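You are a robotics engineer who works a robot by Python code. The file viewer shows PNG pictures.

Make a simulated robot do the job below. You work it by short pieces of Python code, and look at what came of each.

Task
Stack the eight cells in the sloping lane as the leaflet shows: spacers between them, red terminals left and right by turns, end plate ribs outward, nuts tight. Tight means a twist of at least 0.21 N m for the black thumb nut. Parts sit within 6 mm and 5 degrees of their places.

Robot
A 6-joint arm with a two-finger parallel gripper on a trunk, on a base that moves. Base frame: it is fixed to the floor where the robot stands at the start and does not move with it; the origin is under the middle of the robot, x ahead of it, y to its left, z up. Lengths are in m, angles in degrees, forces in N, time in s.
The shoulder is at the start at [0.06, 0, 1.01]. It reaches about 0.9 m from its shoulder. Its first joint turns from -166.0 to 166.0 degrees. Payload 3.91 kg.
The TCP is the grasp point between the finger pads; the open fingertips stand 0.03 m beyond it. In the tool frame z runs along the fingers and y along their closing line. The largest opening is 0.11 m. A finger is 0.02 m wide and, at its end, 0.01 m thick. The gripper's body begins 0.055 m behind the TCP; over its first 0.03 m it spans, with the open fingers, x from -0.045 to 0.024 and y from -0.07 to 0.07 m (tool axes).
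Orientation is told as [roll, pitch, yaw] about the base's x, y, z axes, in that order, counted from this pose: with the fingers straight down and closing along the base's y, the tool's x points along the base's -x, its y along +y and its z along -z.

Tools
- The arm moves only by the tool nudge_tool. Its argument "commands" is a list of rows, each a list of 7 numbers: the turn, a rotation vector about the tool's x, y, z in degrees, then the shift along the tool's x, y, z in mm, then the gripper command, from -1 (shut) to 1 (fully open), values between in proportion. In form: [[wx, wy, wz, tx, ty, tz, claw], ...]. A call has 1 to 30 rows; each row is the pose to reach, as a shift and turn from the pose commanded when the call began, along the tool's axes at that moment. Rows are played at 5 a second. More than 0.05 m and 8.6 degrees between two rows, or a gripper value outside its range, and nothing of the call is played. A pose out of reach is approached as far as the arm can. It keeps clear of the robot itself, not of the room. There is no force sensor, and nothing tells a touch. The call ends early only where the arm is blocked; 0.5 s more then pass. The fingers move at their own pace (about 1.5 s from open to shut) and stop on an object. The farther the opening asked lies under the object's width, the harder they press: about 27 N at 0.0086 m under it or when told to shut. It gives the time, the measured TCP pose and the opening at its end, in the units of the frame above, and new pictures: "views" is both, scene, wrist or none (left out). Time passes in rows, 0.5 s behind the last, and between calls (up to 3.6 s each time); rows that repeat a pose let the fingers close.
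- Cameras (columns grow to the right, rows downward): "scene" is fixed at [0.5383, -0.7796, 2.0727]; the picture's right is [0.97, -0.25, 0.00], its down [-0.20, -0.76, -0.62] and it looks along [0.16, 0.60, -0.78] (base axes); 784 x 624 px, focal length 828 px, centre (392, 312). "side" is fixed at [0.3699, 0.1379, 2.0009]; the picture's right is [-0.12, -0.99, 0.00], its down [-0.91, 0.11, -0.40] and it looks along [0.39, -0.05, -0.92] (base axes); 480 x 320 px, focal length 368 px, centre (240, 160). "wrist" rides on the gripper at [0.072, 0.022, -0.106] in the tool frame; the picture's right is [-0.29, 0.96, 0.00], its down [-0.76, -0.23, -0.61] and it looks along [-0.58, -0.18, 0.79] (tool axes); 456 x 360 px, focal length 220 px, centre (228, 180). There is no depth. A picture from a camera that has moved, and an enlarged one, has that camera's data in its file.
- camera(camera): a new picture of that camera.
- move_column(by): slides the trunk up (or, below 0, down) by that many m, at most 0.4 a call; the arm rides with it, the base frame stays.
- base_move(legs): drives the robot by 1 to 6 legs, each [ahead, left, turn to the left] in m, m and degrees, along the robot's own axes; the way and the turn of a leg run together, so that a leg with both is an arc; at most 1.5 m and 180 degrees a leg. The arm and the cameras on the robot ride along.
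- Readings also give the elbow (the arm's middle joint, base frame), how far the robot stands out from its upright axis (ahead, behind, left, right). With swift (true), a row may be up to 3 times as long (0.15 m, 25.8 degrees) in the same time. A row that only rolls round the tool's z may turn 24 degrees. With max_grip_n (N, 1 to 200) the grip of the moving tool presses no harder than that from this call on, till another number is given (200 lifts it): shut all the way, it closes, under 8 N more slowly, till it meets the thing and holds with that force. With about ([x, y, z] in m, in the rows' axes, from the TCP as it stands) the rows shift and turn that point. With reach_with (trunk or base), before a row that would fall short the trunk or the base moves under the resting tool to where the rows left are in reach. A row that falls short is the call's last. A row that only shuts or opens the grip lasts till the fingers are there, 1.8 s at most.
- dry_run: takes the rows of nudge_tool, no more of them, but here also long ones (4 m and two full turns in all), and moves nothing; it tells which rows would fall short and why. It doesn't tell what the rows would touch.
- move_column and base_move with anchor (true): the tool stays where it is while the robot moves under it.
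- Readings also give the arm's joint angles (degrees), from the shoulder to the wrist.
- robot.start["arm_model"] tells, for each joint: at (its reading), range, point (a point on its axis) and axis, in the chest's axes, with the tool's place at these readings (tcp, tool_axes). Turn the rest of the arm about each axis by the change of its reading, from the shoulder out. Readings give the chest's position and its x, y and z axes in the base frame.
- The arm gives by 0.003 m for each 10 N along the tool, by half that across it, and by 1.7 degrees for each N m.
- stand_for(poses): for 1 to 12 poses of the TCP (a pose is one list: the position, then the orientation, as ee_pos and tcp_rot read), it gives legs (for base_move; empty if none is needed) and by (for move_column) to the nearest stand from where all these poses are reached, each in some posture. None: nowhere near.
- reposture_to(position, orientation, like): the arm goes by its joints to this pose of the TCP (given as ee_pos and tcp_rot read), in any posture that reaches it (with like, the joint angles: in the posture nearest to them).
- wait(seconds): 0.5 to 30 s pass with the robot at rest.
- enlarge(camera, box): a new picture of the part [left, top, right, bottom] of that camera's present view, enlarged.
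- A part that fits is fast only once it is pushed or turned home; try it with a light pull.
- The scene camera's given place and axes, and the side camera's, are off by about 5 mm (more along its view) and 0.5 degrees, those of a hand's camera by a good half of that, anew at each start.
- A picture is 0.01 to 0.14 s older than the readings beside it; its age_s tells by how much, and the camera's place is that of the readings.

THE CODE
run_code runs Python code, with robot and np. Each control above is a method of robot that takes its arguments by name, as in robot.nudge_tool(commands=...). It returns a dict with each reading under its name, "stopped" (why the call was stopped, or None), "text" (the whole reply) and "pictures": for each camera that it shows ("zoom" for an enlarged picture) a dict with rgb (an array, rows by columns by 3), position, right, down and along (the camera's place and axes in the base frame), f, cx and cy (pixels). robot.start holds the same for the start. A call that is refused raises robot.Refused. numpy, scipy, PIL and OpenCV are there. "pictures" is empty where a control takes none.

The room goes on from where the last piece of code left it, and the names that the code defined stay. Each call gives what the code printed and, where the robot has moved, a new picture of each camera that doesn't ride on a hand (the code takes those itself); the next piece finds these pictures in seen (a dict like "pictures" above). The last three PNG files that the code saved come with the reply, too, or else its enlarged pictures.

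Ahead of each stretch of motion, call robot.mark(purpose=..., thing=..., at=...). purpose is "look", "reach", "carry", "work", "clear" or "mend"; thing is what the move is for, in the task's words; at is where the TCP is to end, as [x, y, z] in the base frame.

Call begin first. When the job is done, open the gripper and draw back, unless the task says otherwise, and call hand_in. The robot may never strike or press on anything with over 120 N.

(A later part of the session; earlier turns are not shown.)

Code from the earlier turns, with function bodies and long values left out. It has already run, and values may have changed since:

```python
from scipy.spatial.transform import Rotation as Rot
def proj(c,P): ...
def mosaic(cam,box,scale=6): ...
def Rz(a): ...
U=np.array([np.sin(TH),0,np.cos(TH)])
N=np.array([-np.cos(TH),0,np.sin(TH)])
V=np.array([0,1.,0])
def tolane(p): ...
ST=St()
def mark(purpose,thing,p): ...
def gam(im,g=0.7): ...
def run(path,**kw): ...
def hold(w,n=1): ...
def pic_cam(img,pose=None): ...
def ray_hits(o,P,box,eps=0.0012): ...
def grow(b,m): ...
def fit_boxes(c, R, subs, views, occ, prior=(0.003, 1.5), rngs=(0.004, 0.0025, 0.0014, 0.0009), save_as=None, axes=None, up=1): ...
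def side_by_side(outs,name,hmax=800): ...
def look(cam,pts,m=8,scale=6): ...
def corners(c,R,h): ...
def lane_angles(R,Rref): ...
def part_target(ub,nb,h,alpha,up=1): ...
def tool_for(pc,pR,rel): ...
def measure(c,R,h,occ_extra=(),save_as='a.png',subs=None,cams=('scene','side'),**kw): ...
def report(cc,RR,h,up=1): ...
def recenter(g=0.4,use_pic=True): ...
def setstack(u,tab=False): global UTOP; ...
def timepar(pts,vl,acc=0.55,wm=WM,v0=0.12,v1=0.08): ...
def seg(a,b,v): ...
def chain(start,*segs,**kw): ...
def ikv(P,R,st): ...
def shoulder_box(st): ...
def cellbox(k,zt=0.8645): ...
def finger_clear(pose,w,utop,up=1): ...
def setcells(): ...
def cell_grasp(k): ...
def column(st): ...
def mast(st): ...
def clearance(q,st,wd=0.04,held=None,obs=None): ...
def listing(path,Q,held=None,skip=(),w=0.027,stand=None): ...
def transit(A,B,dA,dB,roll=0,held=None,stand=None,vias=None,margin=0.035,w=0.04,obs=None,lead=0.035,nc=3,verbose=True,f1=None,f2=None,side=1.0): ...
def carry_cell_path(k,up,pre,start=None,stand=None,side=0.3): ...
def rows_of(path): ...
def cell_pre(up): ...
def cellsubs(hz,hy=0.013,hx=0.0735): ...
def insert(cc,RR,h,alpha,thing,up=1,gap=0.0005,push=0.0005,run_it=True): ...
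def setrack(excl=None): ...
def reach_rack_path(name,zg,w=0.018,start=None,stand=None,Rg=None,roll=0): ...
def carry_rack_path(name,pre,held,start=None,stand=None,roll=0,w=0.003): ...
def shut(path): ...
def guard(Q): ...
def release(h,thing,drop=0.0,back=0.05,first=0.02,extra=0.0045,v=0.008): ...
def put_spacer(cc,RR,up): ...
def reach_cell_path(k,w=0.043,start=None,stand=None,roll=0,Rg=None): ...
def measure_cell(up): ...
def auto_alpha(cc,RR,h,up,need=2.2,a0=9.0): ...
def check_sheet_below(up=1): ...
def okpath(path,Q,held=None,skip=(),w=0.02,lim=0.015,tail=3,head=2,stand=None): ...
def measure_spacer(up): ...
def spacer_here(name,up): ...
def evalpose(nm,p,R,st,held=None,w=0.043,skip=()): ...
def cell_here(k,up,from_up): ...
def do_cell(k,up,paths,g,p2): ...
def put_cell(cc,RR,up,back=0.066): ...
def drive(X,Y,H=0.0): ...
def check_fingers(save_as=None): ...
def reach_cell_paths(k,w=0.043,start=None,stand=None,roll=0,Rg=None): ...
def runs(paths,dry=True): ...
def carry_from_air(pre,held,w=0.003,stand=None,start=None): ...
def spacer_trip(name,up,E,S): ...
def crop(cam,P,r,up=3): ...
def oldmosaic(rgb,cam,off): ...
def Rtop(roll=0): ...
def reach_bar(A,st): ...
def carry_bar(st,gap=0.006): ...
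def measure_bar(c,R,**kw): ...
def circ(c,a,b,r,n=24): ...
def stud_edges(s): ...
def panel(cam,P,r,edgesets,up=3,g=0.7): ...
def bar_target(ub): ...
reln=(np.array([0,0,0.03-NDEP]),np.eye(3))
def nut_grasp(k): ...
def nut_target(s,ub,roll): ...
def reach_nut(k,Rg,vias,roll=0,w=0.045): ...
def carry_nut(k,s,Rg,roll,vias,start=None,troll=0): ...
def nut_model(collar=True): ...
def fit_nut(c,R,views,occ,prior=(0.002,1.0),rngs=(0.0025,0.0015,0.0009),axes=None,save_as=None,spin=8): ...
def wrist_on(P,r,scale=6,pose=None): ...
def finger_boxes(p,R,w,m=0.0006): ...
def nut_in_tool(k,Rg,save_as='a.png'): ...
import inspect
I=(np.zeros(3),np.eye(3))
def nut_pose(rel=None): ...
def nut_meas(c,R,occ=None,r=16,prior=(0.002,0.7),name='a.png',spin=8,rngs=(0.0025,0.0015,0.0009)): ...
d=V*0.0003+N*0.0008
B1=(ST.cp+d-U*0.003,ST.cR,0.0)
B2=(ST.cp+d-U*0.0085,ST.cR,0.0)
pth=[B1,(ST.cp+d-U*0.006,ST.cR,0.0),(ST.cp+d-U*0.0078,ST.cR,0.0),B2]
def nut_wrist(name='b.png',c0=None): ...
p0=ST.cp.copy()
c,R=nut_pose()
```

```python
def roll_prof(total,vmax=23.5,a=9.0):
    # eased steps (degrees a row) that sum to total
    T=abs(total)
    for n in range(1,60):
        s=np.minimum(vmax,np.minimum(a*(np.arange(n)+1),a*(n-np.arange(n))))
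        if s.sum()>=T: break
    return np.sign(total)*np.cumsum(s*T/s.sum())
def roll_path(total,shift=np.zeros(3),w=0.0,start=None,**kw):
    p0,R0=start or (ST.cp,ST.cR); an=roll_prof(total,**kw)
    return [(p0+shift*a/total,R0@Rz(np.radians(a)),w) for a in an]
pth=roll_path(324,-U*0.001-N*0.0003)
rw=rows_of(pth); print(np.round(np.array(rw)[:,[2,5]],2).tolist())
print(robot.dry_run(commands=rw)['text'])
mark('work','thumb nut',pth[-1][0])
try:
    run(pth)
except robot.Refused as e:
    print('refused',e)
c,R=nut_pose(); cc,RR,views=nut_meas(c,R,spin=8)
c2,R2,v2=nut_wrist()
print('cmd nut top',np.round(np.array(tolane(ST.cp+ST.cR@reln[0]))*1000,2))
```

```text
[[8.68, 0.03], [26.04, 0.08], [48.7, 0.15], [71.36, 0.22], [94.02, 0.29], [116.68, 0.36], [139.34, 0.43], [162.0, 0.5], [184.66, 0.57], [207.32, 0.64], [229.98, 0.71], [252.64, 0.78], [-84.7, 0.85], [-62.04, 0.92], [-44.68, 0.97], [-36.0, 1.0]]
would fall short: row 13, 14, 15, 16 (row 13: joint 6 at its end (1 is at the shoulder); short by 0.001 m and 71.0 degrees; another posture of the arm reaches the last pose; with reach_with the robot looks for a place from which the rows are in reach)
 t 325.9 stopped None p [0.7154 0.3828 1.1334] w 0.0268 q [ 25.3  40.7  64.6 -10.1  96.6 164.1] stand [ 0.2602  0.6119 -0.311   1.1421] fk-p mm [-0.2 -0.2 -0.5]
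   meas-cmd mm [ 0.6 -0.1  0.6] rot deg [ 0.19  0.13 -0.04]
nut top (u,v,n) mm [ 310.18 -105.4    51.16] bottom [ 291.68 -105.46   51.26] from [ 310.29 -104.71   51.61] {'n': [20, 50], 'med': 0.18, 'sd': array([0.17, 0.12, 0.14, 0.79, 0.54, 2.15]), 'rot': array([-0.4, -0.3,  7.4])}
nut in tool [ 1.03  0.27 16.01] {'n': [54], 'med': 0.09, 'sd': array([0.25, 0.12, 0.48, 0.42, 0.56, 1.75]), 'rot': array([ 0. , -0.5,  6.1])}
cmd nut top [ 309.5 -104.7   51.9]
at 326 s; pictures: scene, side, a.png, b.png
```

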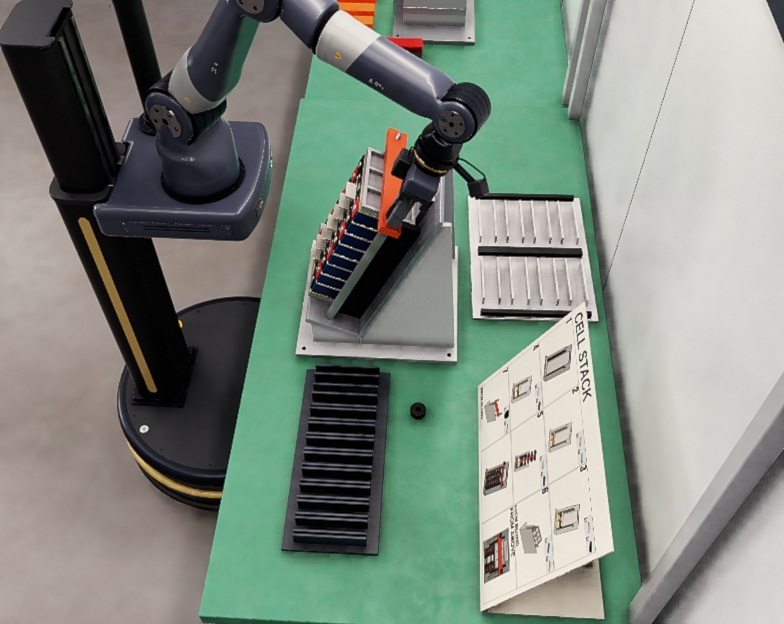

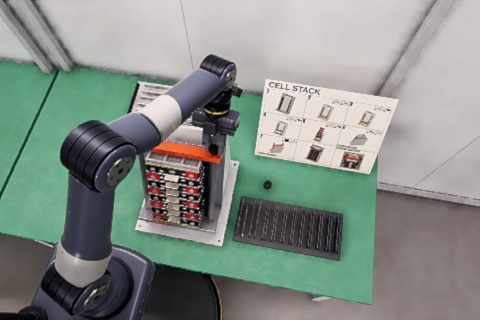

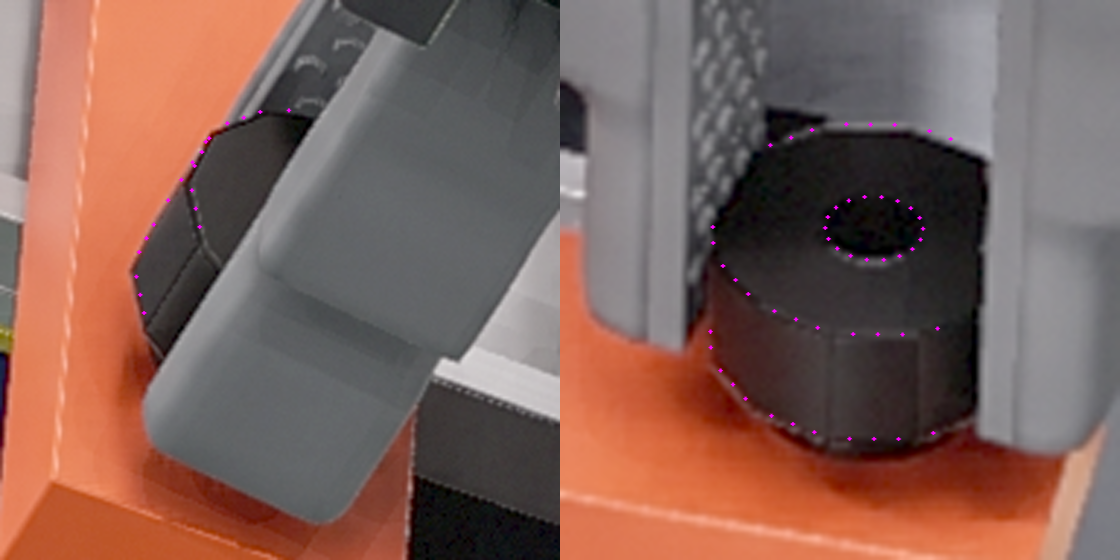

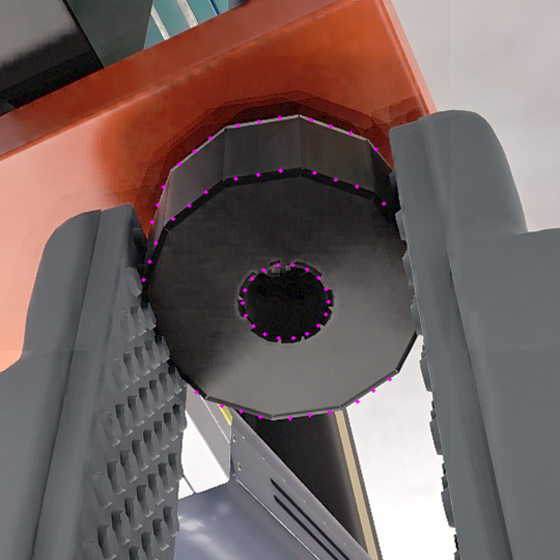

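```python
def rows_of(path):
    out=[];prev=np.zeros(3)
    for p,R,w in path:
        rv=np.degrees(Rot.from_matrix(ST.cR.T@R).as_rotvec()); a=np.linalg.norm(rv)
        if a>1e-6:
            alt=rv*(1-360/a)
            if np.linalg.norm(alt-prev)<np.linalg.norm(rv-prev): rv=alt
        prev=rv
        out.append([*np.round(rv,4).tolist(),*np.round(ST.cR.T@(p-ST.cp)*1000,3).tolist(),float(np.clip(w/0.055-1,-1,1))])
    return out
WOPEN=0.039
def rewind(back,shift=np.zeros(3)):
    pth=hold(WOPEN)+roll_path(-back,shift,WOPEN,a=12)
    assert ST.q[5]-back>-169
    t=robot.dry_run(commands=rows_of(pth))['text']; assert 'every row is in reach' in t,t
    run(pth)
def stroke(total,adv,**kw):
    assert ST.q[5]+total<169
    pth=hold(0.0)+roll_path(total,-U*adv,0.0,**kw)
    t=robot.dry_run(commands=rows_of(pth))['text']; assert 'every row is in reach' in t,t
    run(pth)
def report(n1='a.png',n2='b.png'):
    c,R=nut_pose(); cc,RR,_=nut_meas(c,R,spin=8,name=n1); c2,R2,_=nut_wrist(n2)
    print('cmd nut top',np.round(np.array(tolane(ST.cp+ST.cR@reln[0]))*1000,2),'w',ST.w); return cc,RR,c2,R2
mark('work','thumb nut',ST.cp-U*0.001)
rewind(324,-N*0.0003)
report('c.png',None)
stroke(325,0.001)
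report()
```

```text
t 329.8 stopped None p [0.7154 0.3826 1.1333] w 0.0389 q [  25.3   40.8   64.5  -10.1   96.7 -159.8] stand [ 0.2601  0.6118 -0.311   1.1421] fk-p mm [-0.2 -0.1 -0.7]
   meas-cmd mm [ 0.4 -0.3  0.6] rot deg [ 0.05  0.12 -0.11]
nut top (u,v,n) mm [ 310.07 -105.4    51.47] bottom [ 291.58 -105.66   51.6 ] from [ 310.23 -104.93   51.51] {'n': [36, 42], 'med': 0.15, 'sd': array([0.12, 0.12, 0.12, 0.63, 0.5 , 1.71]), 'rot': array([-1. ,  0.3,  1.2])}
nut in tool [-0.16  0.19 16.87] {'n': [80], 'med': 0.05, 'sd': array([0.17, 0.08, 0.32, 0.38, 0.54, 1.16]), 'rot': array([-0. ,  1.8,  1.5])}
cmd nut top [ 309.5 -104.7   51.6] w 0.0389
 t 333.8 stopped None p [0.7146 0.3828 1.1312] w 0.0271 q [ 25.4  40.6  65.  -10.   96.2 165.4] stand [ 0.2603  0.6119 -0.311   1.1421] fk-p mm [-0.3 -0.2  0.2]
   meas-cmd mm [ 0.  -0.1 -0.6] rot deg [-0.09 -0.05 -0.14]
nut top (u,v,n) mm [ 308.3  -104.95   51.07] bottom [ 289.8  -104.99   51.18] from [ 307.99 -104.79   51.32] {'n': [21, 47], 'med': 0.19, 'sd': array([0.15, 0.17, 0.13, 0.58, 0.47, 2.18]), 'rot': array([-0.2, -0.6, -6.8])}
nut in tool [ 1.24  0.37 15.44] {'n': [58], 'med': 0.07, 'sd': array([0.22, 0.11, 0.44, 0.45, 0.44, 1.44]), 'rot': array([ 0.1, -0.3, -6.2])}
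cmd nut top [ 308.5 -104.7   51.6] w 0.0271
at 334 s; pictures: scene, side, c.png, a.png, b.png
```

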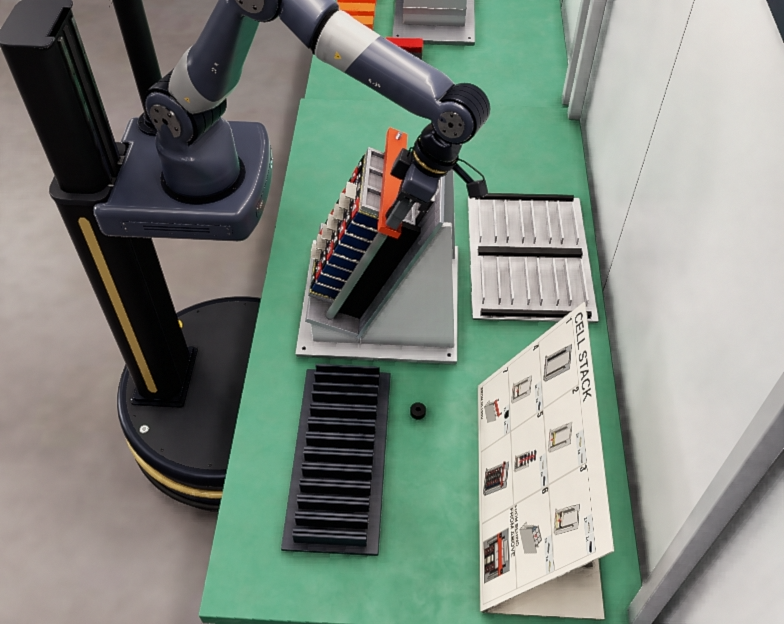

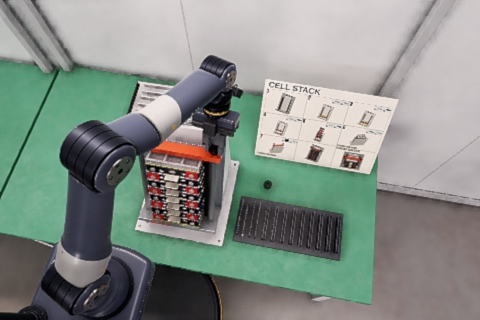

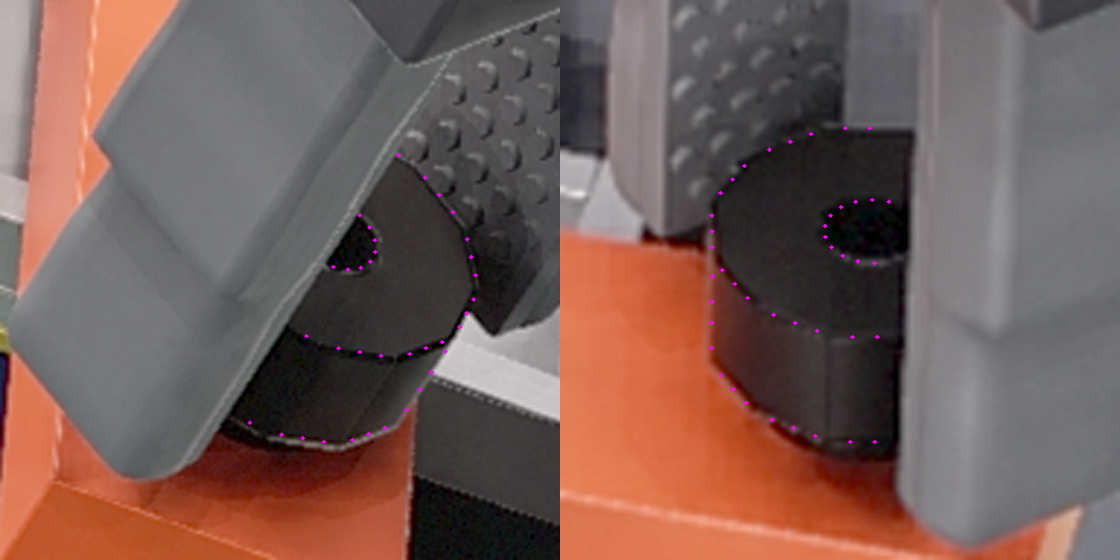

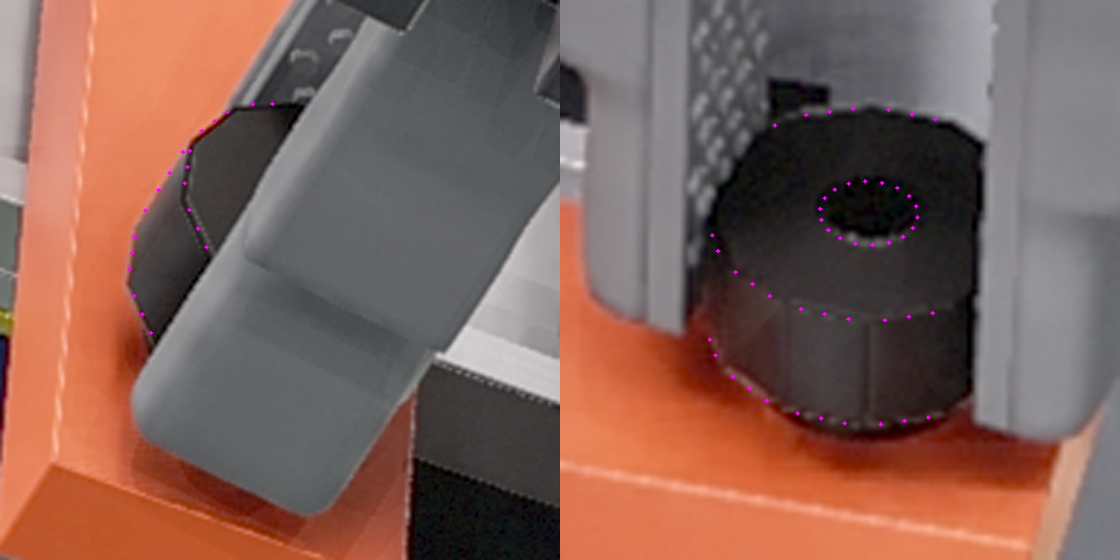

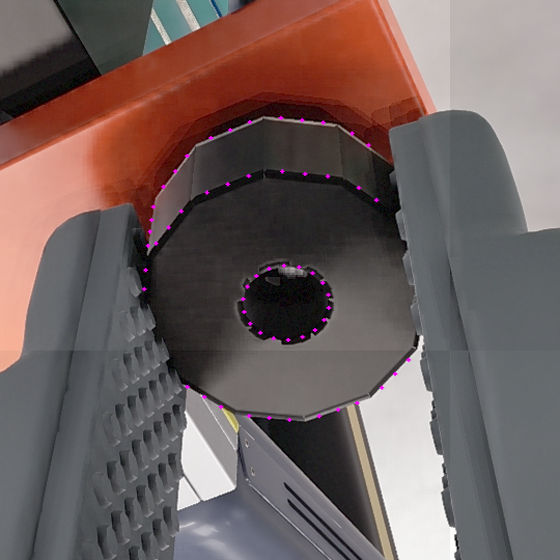

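```python
mark('work','thumb nut',ST.cp-U*0.0017)
rewind(330)
report(None,None)
stroke(330,0.0017)
report()
```

```text
t 337.8 stopped None p [0.7148 0.3825 1.1312] w 0.0391 q [  25.3   40.6   64.9  -10.3   96.2 -164.8] stand [ 0.2602  0.6119 -0.311   1.1421] fk-p mm [-0.2 -0.5  0.8]
   meas-cmd mm [ 0.2 -0.3 -0.6] rot deg [-0.06  0.17  0.11]
nut top (u,v,n) mm [ 308.75 -105.04   50.94] bottom [ 290.26 -105.44   51.35] from [ 308.07 -105.07   51.21] {'n': [32, 50], 'med': 0.16, 'sd': array([0.13, 0.12, 0.12, 0.63, 0.49, 2.06]), 'rot': array([-1.7, -0.3, -3.9])}
nut in tool [-0.17 -0.1  16.89] {'n': [77], 'med': 0.07, 'sd': array([0.18, 0.08, 0.35, 0.4 , 0.51, 1.18]), 'rot': array([-0.1,  1.9, -5.8])}
cmd nut top [ 308.5 -104.7   51.6] w 0.0391
 t 341.9 stopped None p [0.7146 0.3827 1.1299] w 0.0287 q [ 25.4  40.7  65.  -10.1  96.1 165.4] stand [ 0.2602  0.612  -0.311   1.1421] fk-p mm [-0.3 -0.5  0.6]
   meas-cmd mm [ 0.7 -0.2 -0.3] rot deg [ 0.14  0.21 -0.22]
nut top (u,v,n) mm [ 307.18 -104.98   51.04] bottom [ 288.68 -104.99   51.18] from [ 306.78 -104.85   50.92] {'n': [22, 53], 'med': 0.21, 'sd': array([0.14, 0.14, 0.12, 0.58, 0.44, 2.02]), 'rot': array([-0.3, -0.4, -6.9])}
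nut in tool [ 1.03  0.39 15.74] {'n': [61], 'med': 0.07, 'sd': array([0.21, 0.1 , 0.42, 0.46, 0.39, 1.32]), 'rot': array([ 0.2, -0.2, -6.5])}
cmd nut top [ 306.8 -104.7   51.6] w 0.0287
at 342 s; pictures: scene, side, a.png, b.png
```

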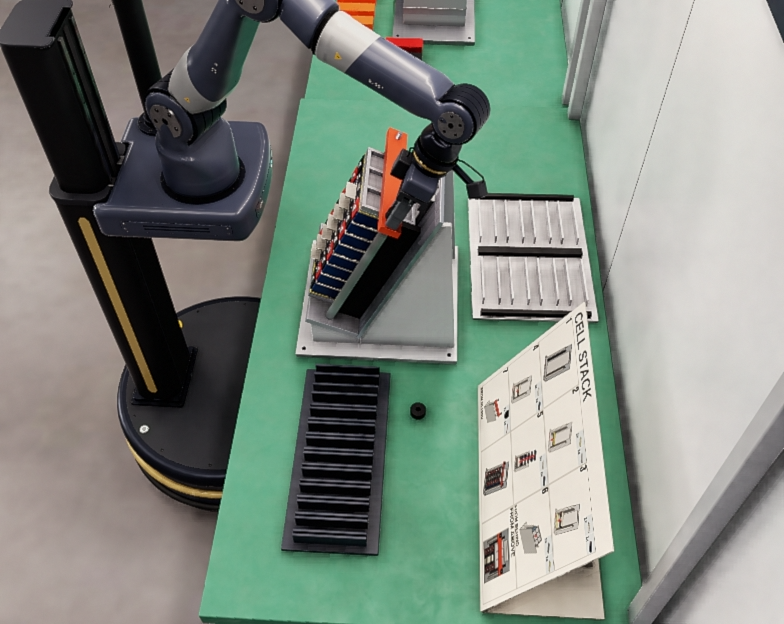

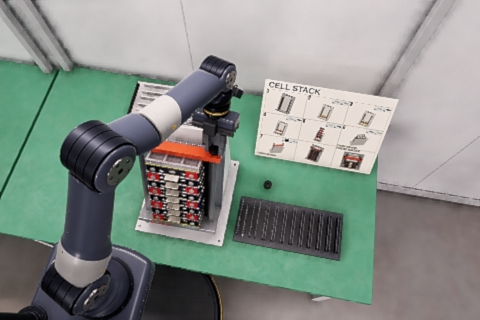

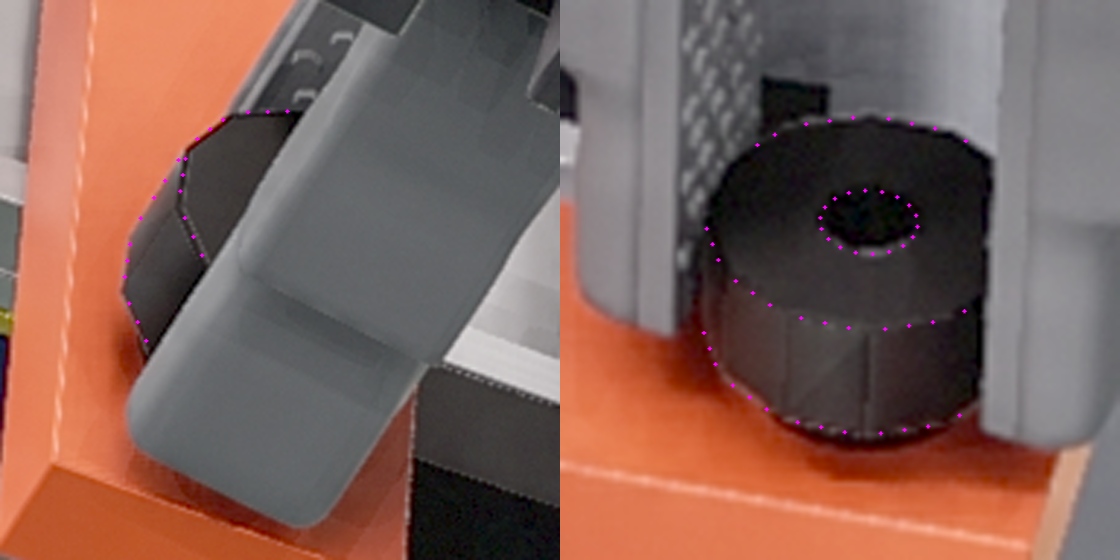

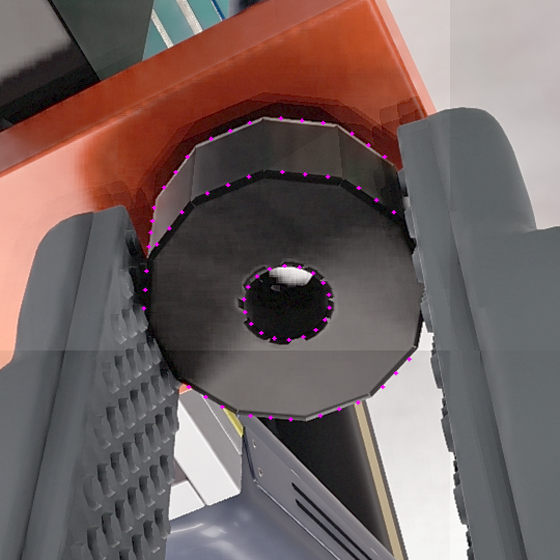

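```python
def lag():
    rv=np.degrees(Rot.from_matrix(ST.cR.T@ST.R).as_rotvec()); return round(-rv[2],2)
mark('work','thumb nut',ST.cp-U*0.0009)
rewind(330); print('lag open',lag())
report(None,None)
stroke(270,0.0008); print('lag',lag(),'q6',ST.q[5])
report()
```

```text
t 346.0 stopped None p [0.7138 0.3826 1.1299] w 0.0388 q [  25.4   40.6   65.3  -10.1   95.9 -164.9] stand [ 0.2601  0.6118 -0.311   1.1421] fk-p mm [-0.3 -0.2 -0.1]
   meas-cmd mm [-0.2 -0.3 -0.3] rot deg [0.15 0.11 0.15]
lag open 0.19
nut top (u,v,n) mm [ 307.72 -105.14   51.18] bottom [ 289.22 -105.43   51.47] from [ 306.44 -104.94   51.65] {'n': [33, 51], 'med': 0.14, 'sd': array([0.13, 0.11, 0.12, 0.58, 0.43, 1.92]), 'rot': array([-1.4, -0.2, -3.2])}
nut in tool [ 0.3   0.41 16.35] {'n': [80], 'med': 0.12, 'sd': array([0.21, 0.09, 0.41, 0.44, 0.54, 1.28]), 'rot': array([-0.1,  2.3, -4. ])}
cmd nut top [ 306.8 -104.7   51.6] w 0.0388
 t 349.7 stopped None p [0.7135 0.3828 1.1294] w 0.0283 q [ 25.5  40.6  65.4 -10.   95.8 105.4] stand [ 0.2603  0.6119 -0.3055  1.1421] fk-p mm [-0.3 -0.6 -0.2]
   meas-cmd mm [-0.1 -0.  -0.1] rot deg [ 0.03 -0.01 -0.32]
lag -0.28 q6 105.4
nut top (u,v,n) mm [ 306.74 -105.42   51.36] bottom [ 288.25 -105.81   51.55] from [ 305.87 -104.7    51.66] {'n': [58, 49], 'med': 0.15, 'sd': array([0.13, 0.12, 0.11, 0.43, 0.36, 1.91]), 'rot': array([-0.2, -1.6, -5.8])}
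nut in tool [ 0.11 -0.08 16.28] {'n': [56], 'med': 0.13, 'sd': array([0.26, 0.12, 0.49, 0.45, 0.68, 2.16]), 'rot': array([ 0. ,  1.2, -1.4])}
cmd nut top [ 306.  -104.7   51.6] w 0.0283
at 350 s; pictures: scene, side, a.png, b.png
```

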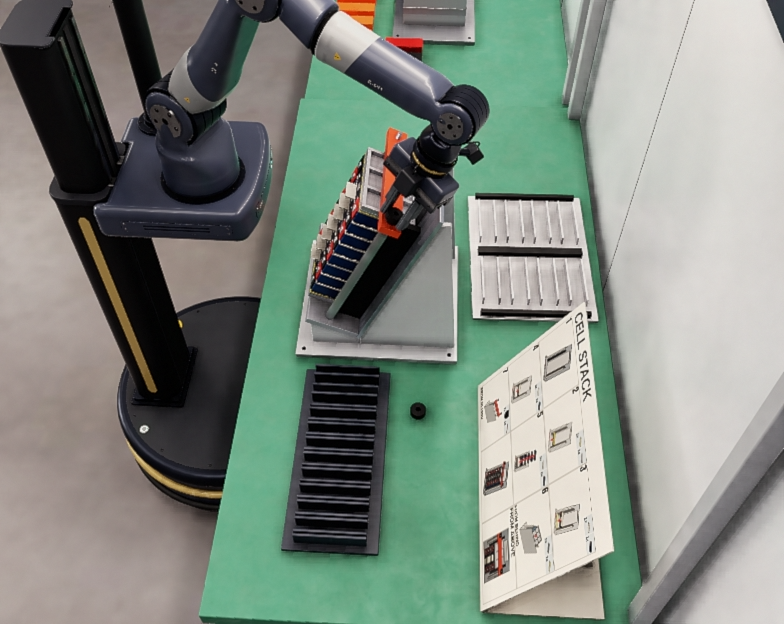

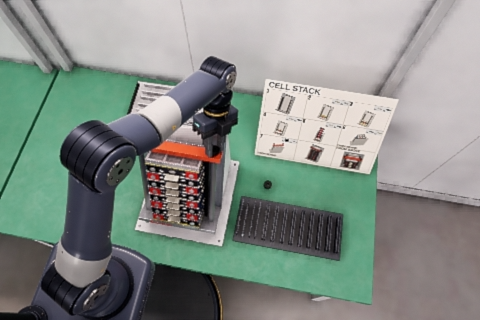

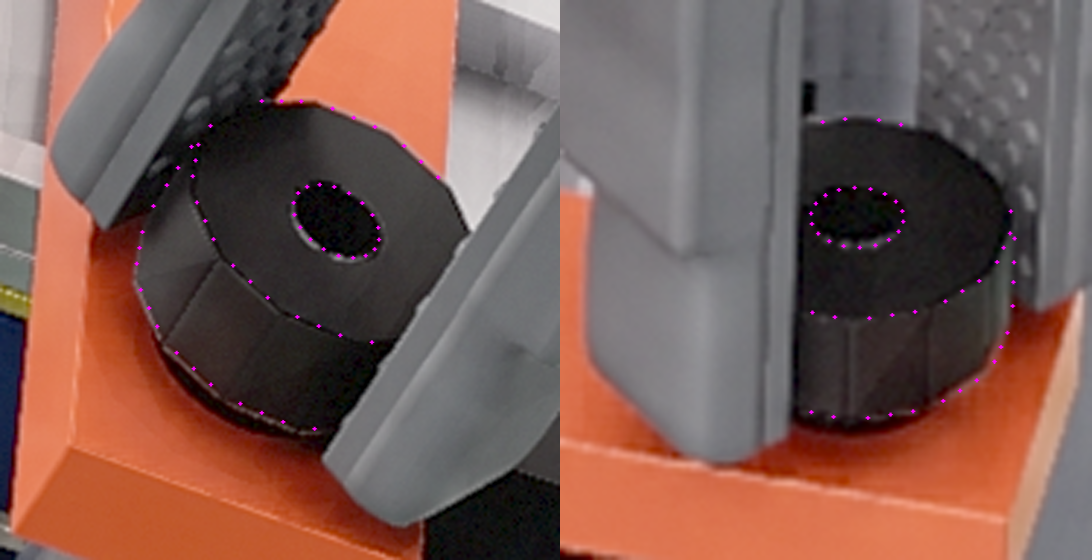

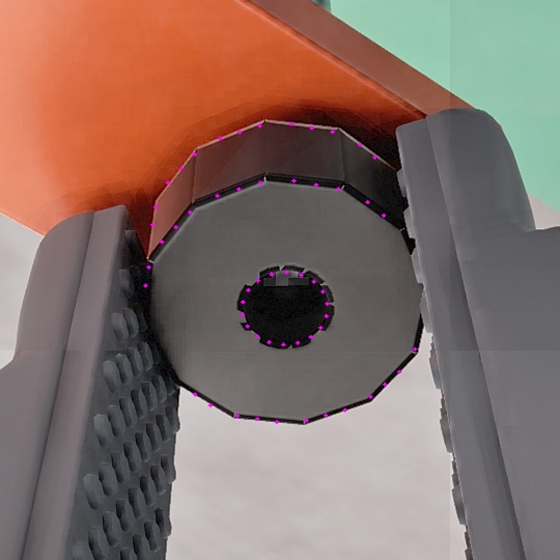

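```python
def turn(total,adv=None,**kw):
    adv=total/360*0.00125 if adv is None else adv
    assert ST.q[5]+total<169
    run(roll_path(total,-U*adv,0.0,**kw)); print('lag',lag(),'q6',ST.q[5],'w',ST.w)
mark('work','thumb nut',ST.cp-U*0.0002)
turn(60,vmax=15)
report()
```

```text
t 351.0 stopped None p [0.7138 0.3833 1.13  ] w 0.0283 q [ 25.4  40.4  65.7 -10.2  95.5 165.4] stand [ 0.2603  0.6119 -0.311   1.1421] fk-p mm [-1.  -0.8 -0.8]
   meas-cmd mm [0.3 0.4 0.7] rot deg [-0.2  -0.13 -0.1 ]
lag -0.18 q6 165.4 w 0.0283
nut top (u,v,n) mm [ 306.38 -105.45   51.18] bottom [ 287.88 -105.4    51.51] from [ 306.53 -104.37   51.61] {'n': [21, 53], 'med': 0.24, 'sd': array([0.16, 0.15, 0.14, 0.55, 0.57, 2.59]), 'rot': array([ 0.1, -1.4, -2.4])}
nut in tool [ 1.11  0.33 14.94] {'n': [58], 'med': 0.06, 'sd': array([0.22, 0.1 , 0.43, 0.44, 0.42, 1.42]), 'rot': array([ 0.1, -0.2, -5.3])}
cmd nut top [ 305.79 -104.7    51.6 ] w 0.0283
at 351 s; pictures: scene, side, a.png, b.png
```

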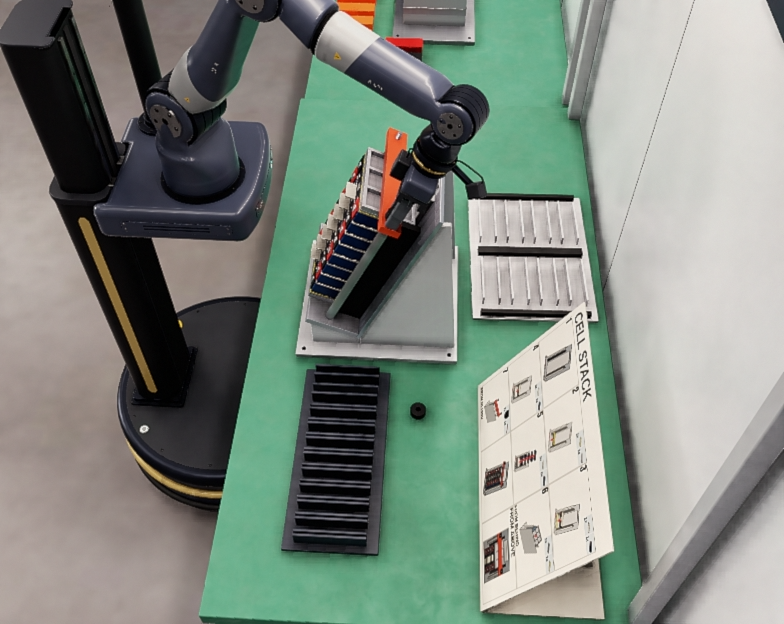

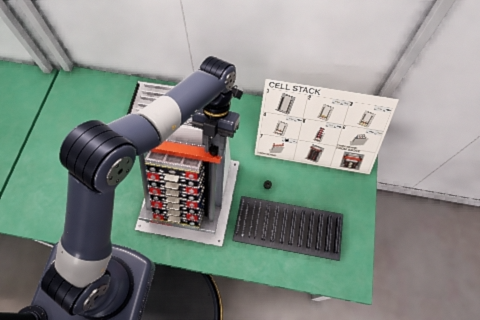

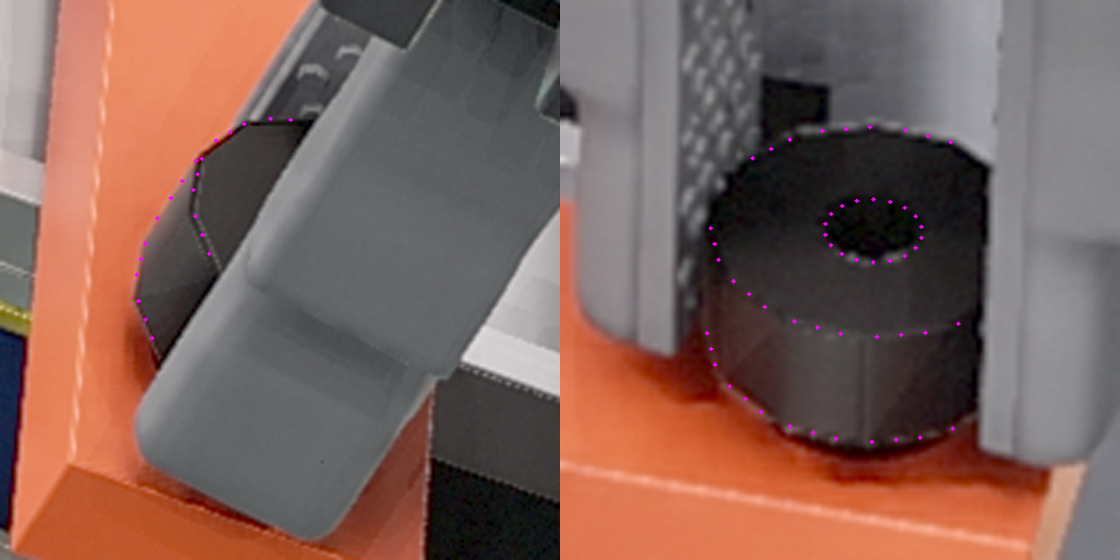

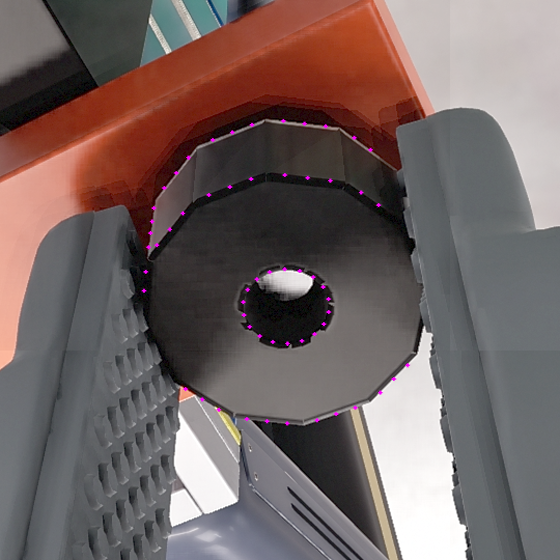

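```python
def spin_now(name=None,s0=-6):
    c0=np.array([0.0005,0.0001,0.0158]); v=wrist_on(c0+[0,0,.005],45,pose=I)
    c2,R2,info=fit_nut(c0,Rz(np.radians(s0)),[v],finger_boxes(*I,ST.w),prior=((0.001,0.001,0.001),0.5),axes=np.eye(3),rngs=(0.002,0.0012,0.0008),save_as=name,spin=10)
    return round(s0+info['rot'][2],1),info['med'],v
mark('work','thumb nut',ST.cp-U*0.0005)
rewind(330); print('lag open',lag(),'spin',spin_now()[:2])
WV=[]
stroke(60,0.0002,vmax=15); s=spin_now(); WV.append(s[2]); print('lag',lag(),'q6',ST.q[5],'w',ST.w,'spin',s[:2])
while lag()<0.15 and abs(s[0]+6)<2.5 and ST.q[5]<120:
    turn(45,vmax=15); s=spin_now(); WV.append(s[2]); print('   spin',s[:2])
side_by_side([gam(v['rgb'],0.55) for v in WV[-3:]],'c.png',560)
report()
```

```text
t 355.1 stopped None p [0.7142 0.3832 1.1305] w 0.0396 q [  25.4   40.5   65.4  -10.    95.7 -164.9] stand [ 0.2602  0.6119 -0.311   1.1421] fk-p mm [-0.4 -0.5 -0.7]
   meas-cmd mm [0.7 0.3 1.2] rot deg [0.08 0.04 0.15]
lag open 0.17 spin (np.float64(-4.3), 0.1)
 t 356.9 stopped None p [0.7148 0.3825 1.1303] w 0.0269 q [  25.4   40.6   65.3  -10.2   95.8 -104.8] stand [ 0.2601  0.6119 -0.311   1.1421] fk-p mm [-1.3 -0.5 -0.6]
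   meas-cmd mm [ 1.4 -0.3  1.2] rot deg [ 0.04 -0.03 -0.04]
lag -0.02 q6 -104.8 w 0.0269 spin (np.float64(-6.3), 0.07)
 t 358.0 stopped None p [0.7147 0.3826 1.1302] w 0.0269 q [ 25.4  40.5  65.4 -10.1  95.8 -59.5] stand [ 0.2601  0.6118 -0.311   1.1421] fk-p mm [-1.5 -0.1 -0.2]
   meas-cmd mm [ 1.3 -0.3  1.2] rot deg [-0.18  0.09 -0.33]
lag -0.37 q6 -59.5 w 0.0269
   spin (np.float64(-5.9), 0.11)
 t 359.2 stopped None p [0.7147 0.3827 1.1301] w 0.0269 q [ 25.4  40.5  65.5 -10.2  95.7 -15. ] stand [ 0.2601  0.6119 -0.311   1.1421] fk-p mm [-1.8 -0.3 -0.6]
   meas-cmd mm [ 1.4 -0.2  1.3] rot deg [0.04 0.13 0.22]
lag 0.21 q6 -15.0 w 0.0269
   spin (np.float64(-5.7), 0.05)
nut top (u,v,n) mm [ 305.96 -105.29   51.08] bottom [ 287.46 -105.24   51.54] from [ 307.  -104.9   50.9] {'n': [21, 50], 'med': 0.26, 'sd': array([0.16, 0.17, 0.13, 0.57, 0.5 , 2.53]), 'rot': array([ 0. ,  1.5, -0.6])}
nut in tool [ 0.48  0.03 16.98] {'n': [56], 'med': 0.06, 'sd': array([0.22, 0.11, 0.42, 0.43, 0.55, 1.53]), 'rot': array([ 0. , -0.5, -5.4])}
cmd nut top [ 305.28 -104.7    51.6 ] w 0.0269
at 359 s; pictures: scene, side, c.png, a.png, b.png
```

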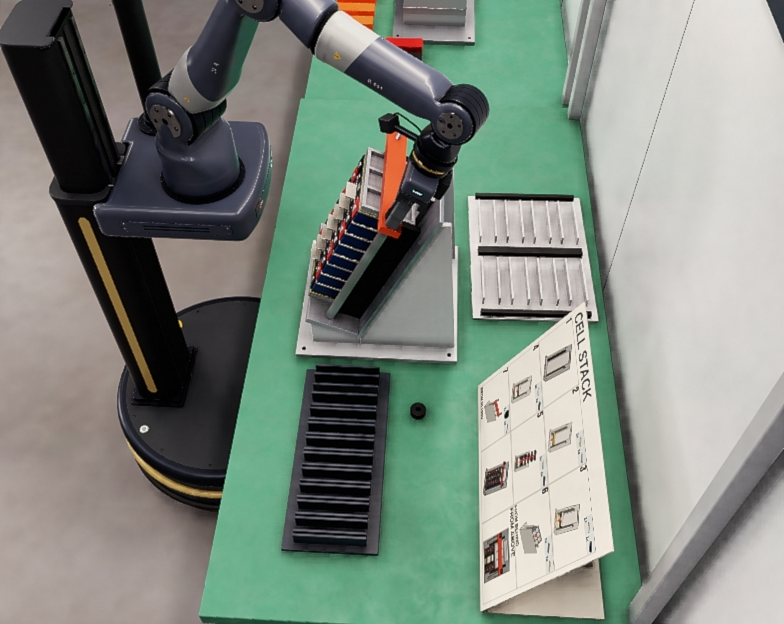

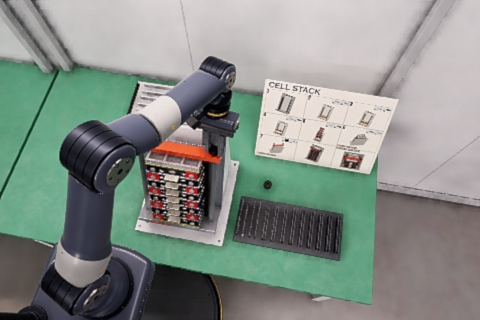

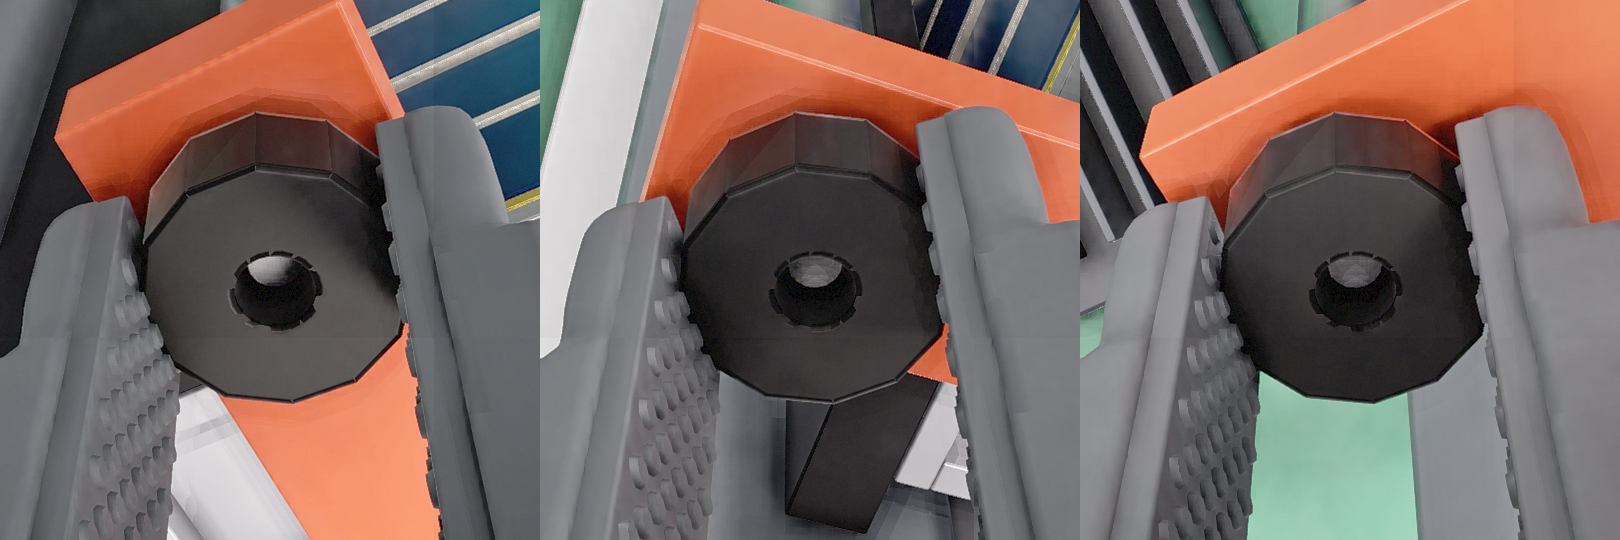

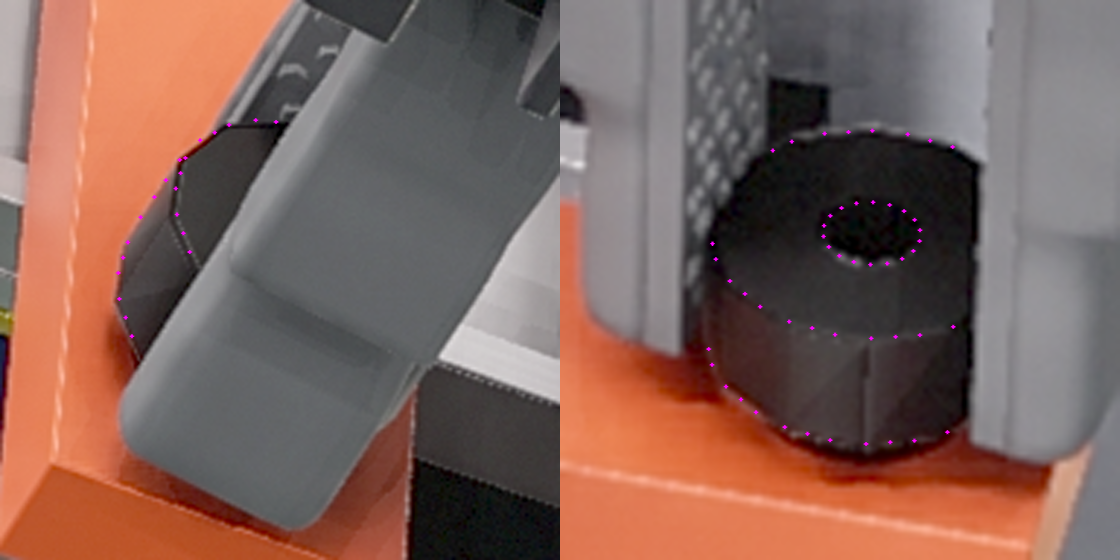

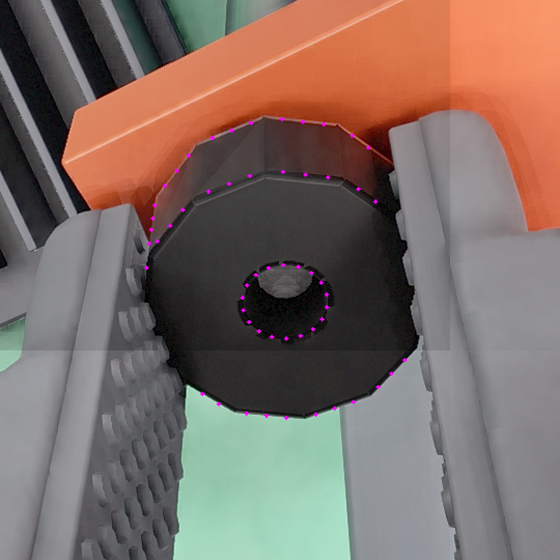

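```python
mark('work','thumb nut',ST.cp)
q6c=-14.7
for k in range(3):
    turn(30,adv=0,vmax=10,a=7); q6c+=30; s=spin_now(); WV.append(s[2]); print('   spin',s[:2],'q6 lag',round(q6c-ST.q[5],2))
    if (lag()+q6c-ST.q[5])/2>0.4 or abs(s[0]+6)>2.5: break
side_by_side([gam(v['rgb'],0.55) for v in WV[-3:]],'c.png',560)
report()
```

```text
t 360.4 stopped None p [0.7146 0.3828 1.13  ] w 0.0269 q [ 25.4  40.5  65.5 -10.1  95.7  15. ] stand [ 0.2602  0.612  -0.311   1.1421] fk-p mm [-1.4 -0.  -0.5]
   meas-cmd mm [ 1.3 -0.1  1.2] rot deg [ 0.15 -0.16  0.18]
lag 0.23 q6 15.0 w 0.0269
   spin (np.float64(-6.6), 0.06) q6 lag 0.3
 t 361.5 stopped None p [0.7146 0.3828 1.1299] w 0.0269 q [ 25.4  40.6  65.4 -10.2  95.8  44.6] stand [ 0.2602  0.6119 -0.311   1.1421] fk-p mm [-1.5 -0.6 -0.6]
   meas-cmd mm [ 1.4 -0.1  1.1] rot deg [0.29 0.14 0.61]
lag 0.67 q6 44.6 w 0.0269
   spin (np.float64(-8.4), 0.11) q6 lag 0.7
nut top (u,v,n) mm [ 305.99 -105.32   51.4 ] bottom [ 287.5  -105.63   51.17] from [ 306.8  -104.78   50.85] {'n': [43, 21], 'med': 0.09, 'sd': array([0.11, 0.1 , 0.11, 0.53, 0.46, 2.01]), 'rot': array([-0.2, -1.2, -2.8])}
nut in tool [ 0.44  0.03 16.81] {'n': [57], 'med': 0.07, 'sd': array([0.23, 0.11, 0.42, 0.44, 0.41, 1.65]), 'rot': array([ 0. ,  0. , -6.5])}
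cmd nut top [ 305.28 -104.7    51.6 ] w 0.0269
at 361 s; pictures: scene, side, c.png, a.png, b.png
```

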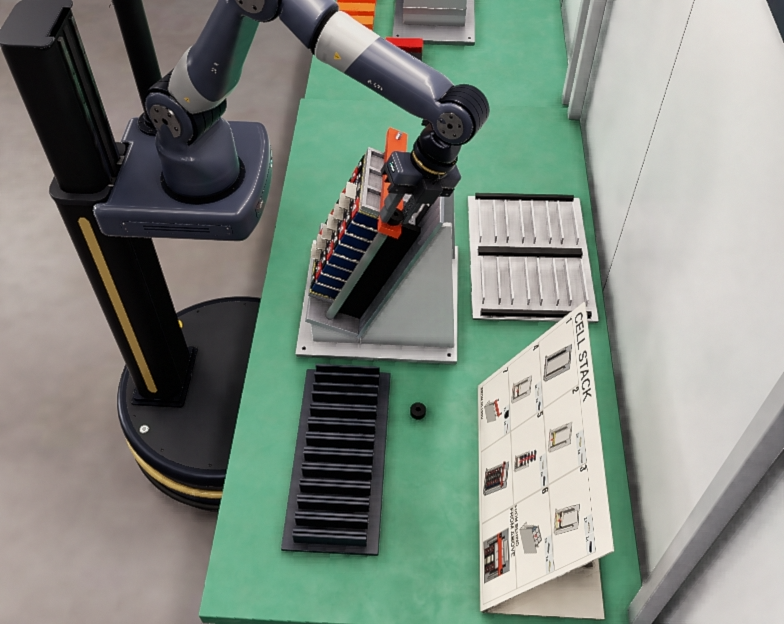

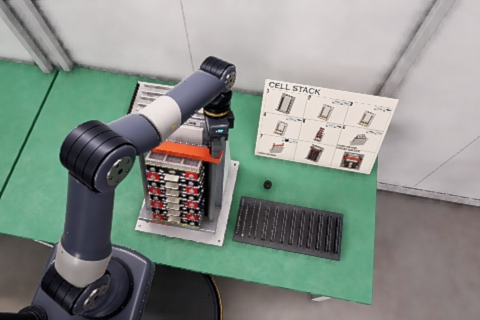

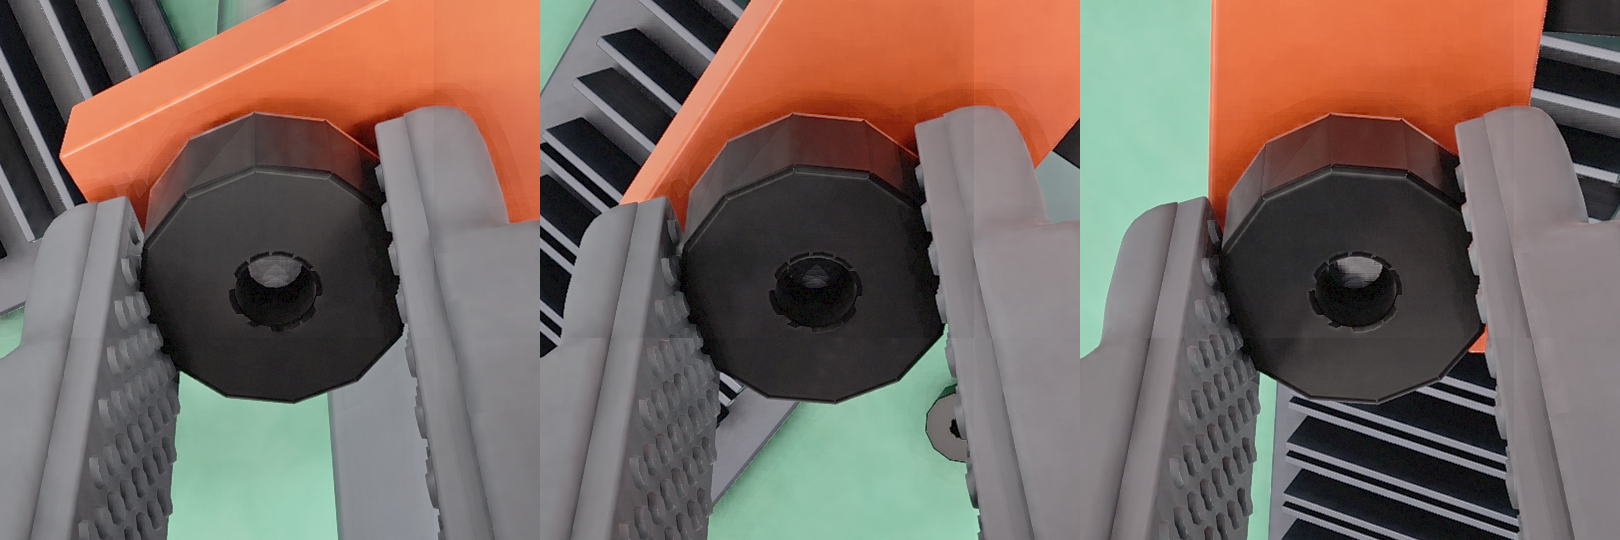

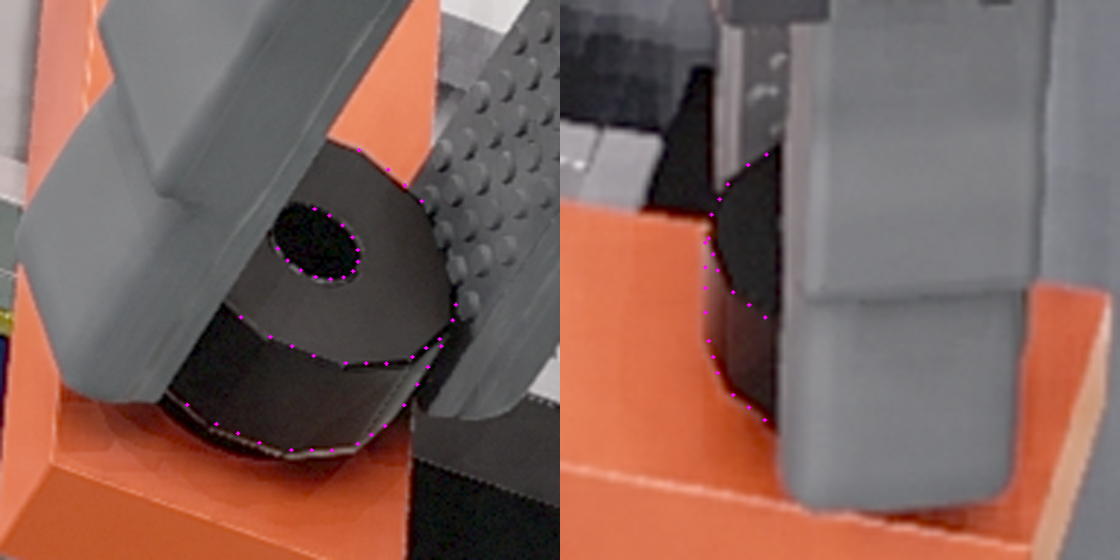

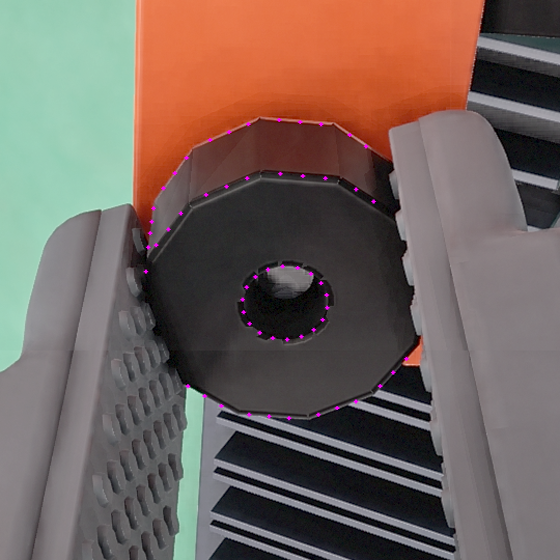

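```python
def wrist_full(scale=3):
    m=mosaic('wrist',[0,0,456,360],scale); v=pic_cam(m,None); v['rgb']=m['rgb']; return v
Wa=wrist_full(); Pa=(ST.p.copy(),ST.R.copy(),ST.w)
Sa=look('scene',[ST.p+ST.R@[0,0,-0.09]],50)
mark('clear','thumb nut',ST.cp)
run(hold(0.045)); print('lag open',lag(),'q6',ST.q[5])
Wb=wrist_full(); Sb=look('scene',[Pa[0]+Pa[1]@[0,0,-0.09]],50)
side_by_side([gam(Wa['rgb'],.7),gam(Wb['rgb'],.7)],'a.png',700)
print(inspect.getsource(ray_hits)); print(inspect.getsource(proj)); print({k:(np.round(v,3) if k!='rgb' else v.shape) for k,v in Wa.items()})
```

```text
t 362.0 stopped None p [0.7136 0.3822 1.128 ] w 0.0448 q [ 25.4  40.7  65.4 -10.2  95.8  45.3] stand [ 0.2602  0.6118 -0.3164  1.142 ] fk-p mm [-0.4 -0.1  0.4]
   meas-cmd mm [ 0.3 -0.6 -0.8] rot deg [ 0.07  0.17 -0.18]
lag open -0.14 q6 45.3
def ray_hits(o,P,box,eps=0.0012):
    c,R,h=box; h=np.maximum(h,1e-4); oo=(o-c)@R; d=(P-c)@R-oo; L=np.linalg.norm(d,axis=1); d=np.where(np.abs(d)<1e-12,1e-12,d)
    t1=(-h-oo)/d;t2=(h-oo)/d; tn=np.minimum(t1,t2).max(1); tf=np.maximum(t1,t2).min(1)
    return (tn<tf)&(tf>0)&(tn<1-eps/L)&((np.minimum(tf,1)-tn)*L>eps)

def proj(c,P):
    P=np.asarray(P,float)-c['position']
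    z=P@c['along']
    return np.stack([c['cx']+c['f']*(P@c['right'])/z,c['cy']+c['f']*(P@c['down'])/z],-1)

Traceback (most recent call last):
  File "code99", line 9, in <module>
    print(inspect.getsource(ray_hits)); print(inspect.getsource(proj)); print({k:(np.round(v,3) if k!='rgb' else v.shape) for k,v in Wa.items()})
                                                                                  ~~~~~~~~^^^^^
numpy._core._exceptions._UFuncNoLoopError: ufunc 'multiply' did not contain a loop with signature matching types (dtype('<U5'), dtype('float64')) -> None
at 362 s; pictures: scene, side, a.png
```

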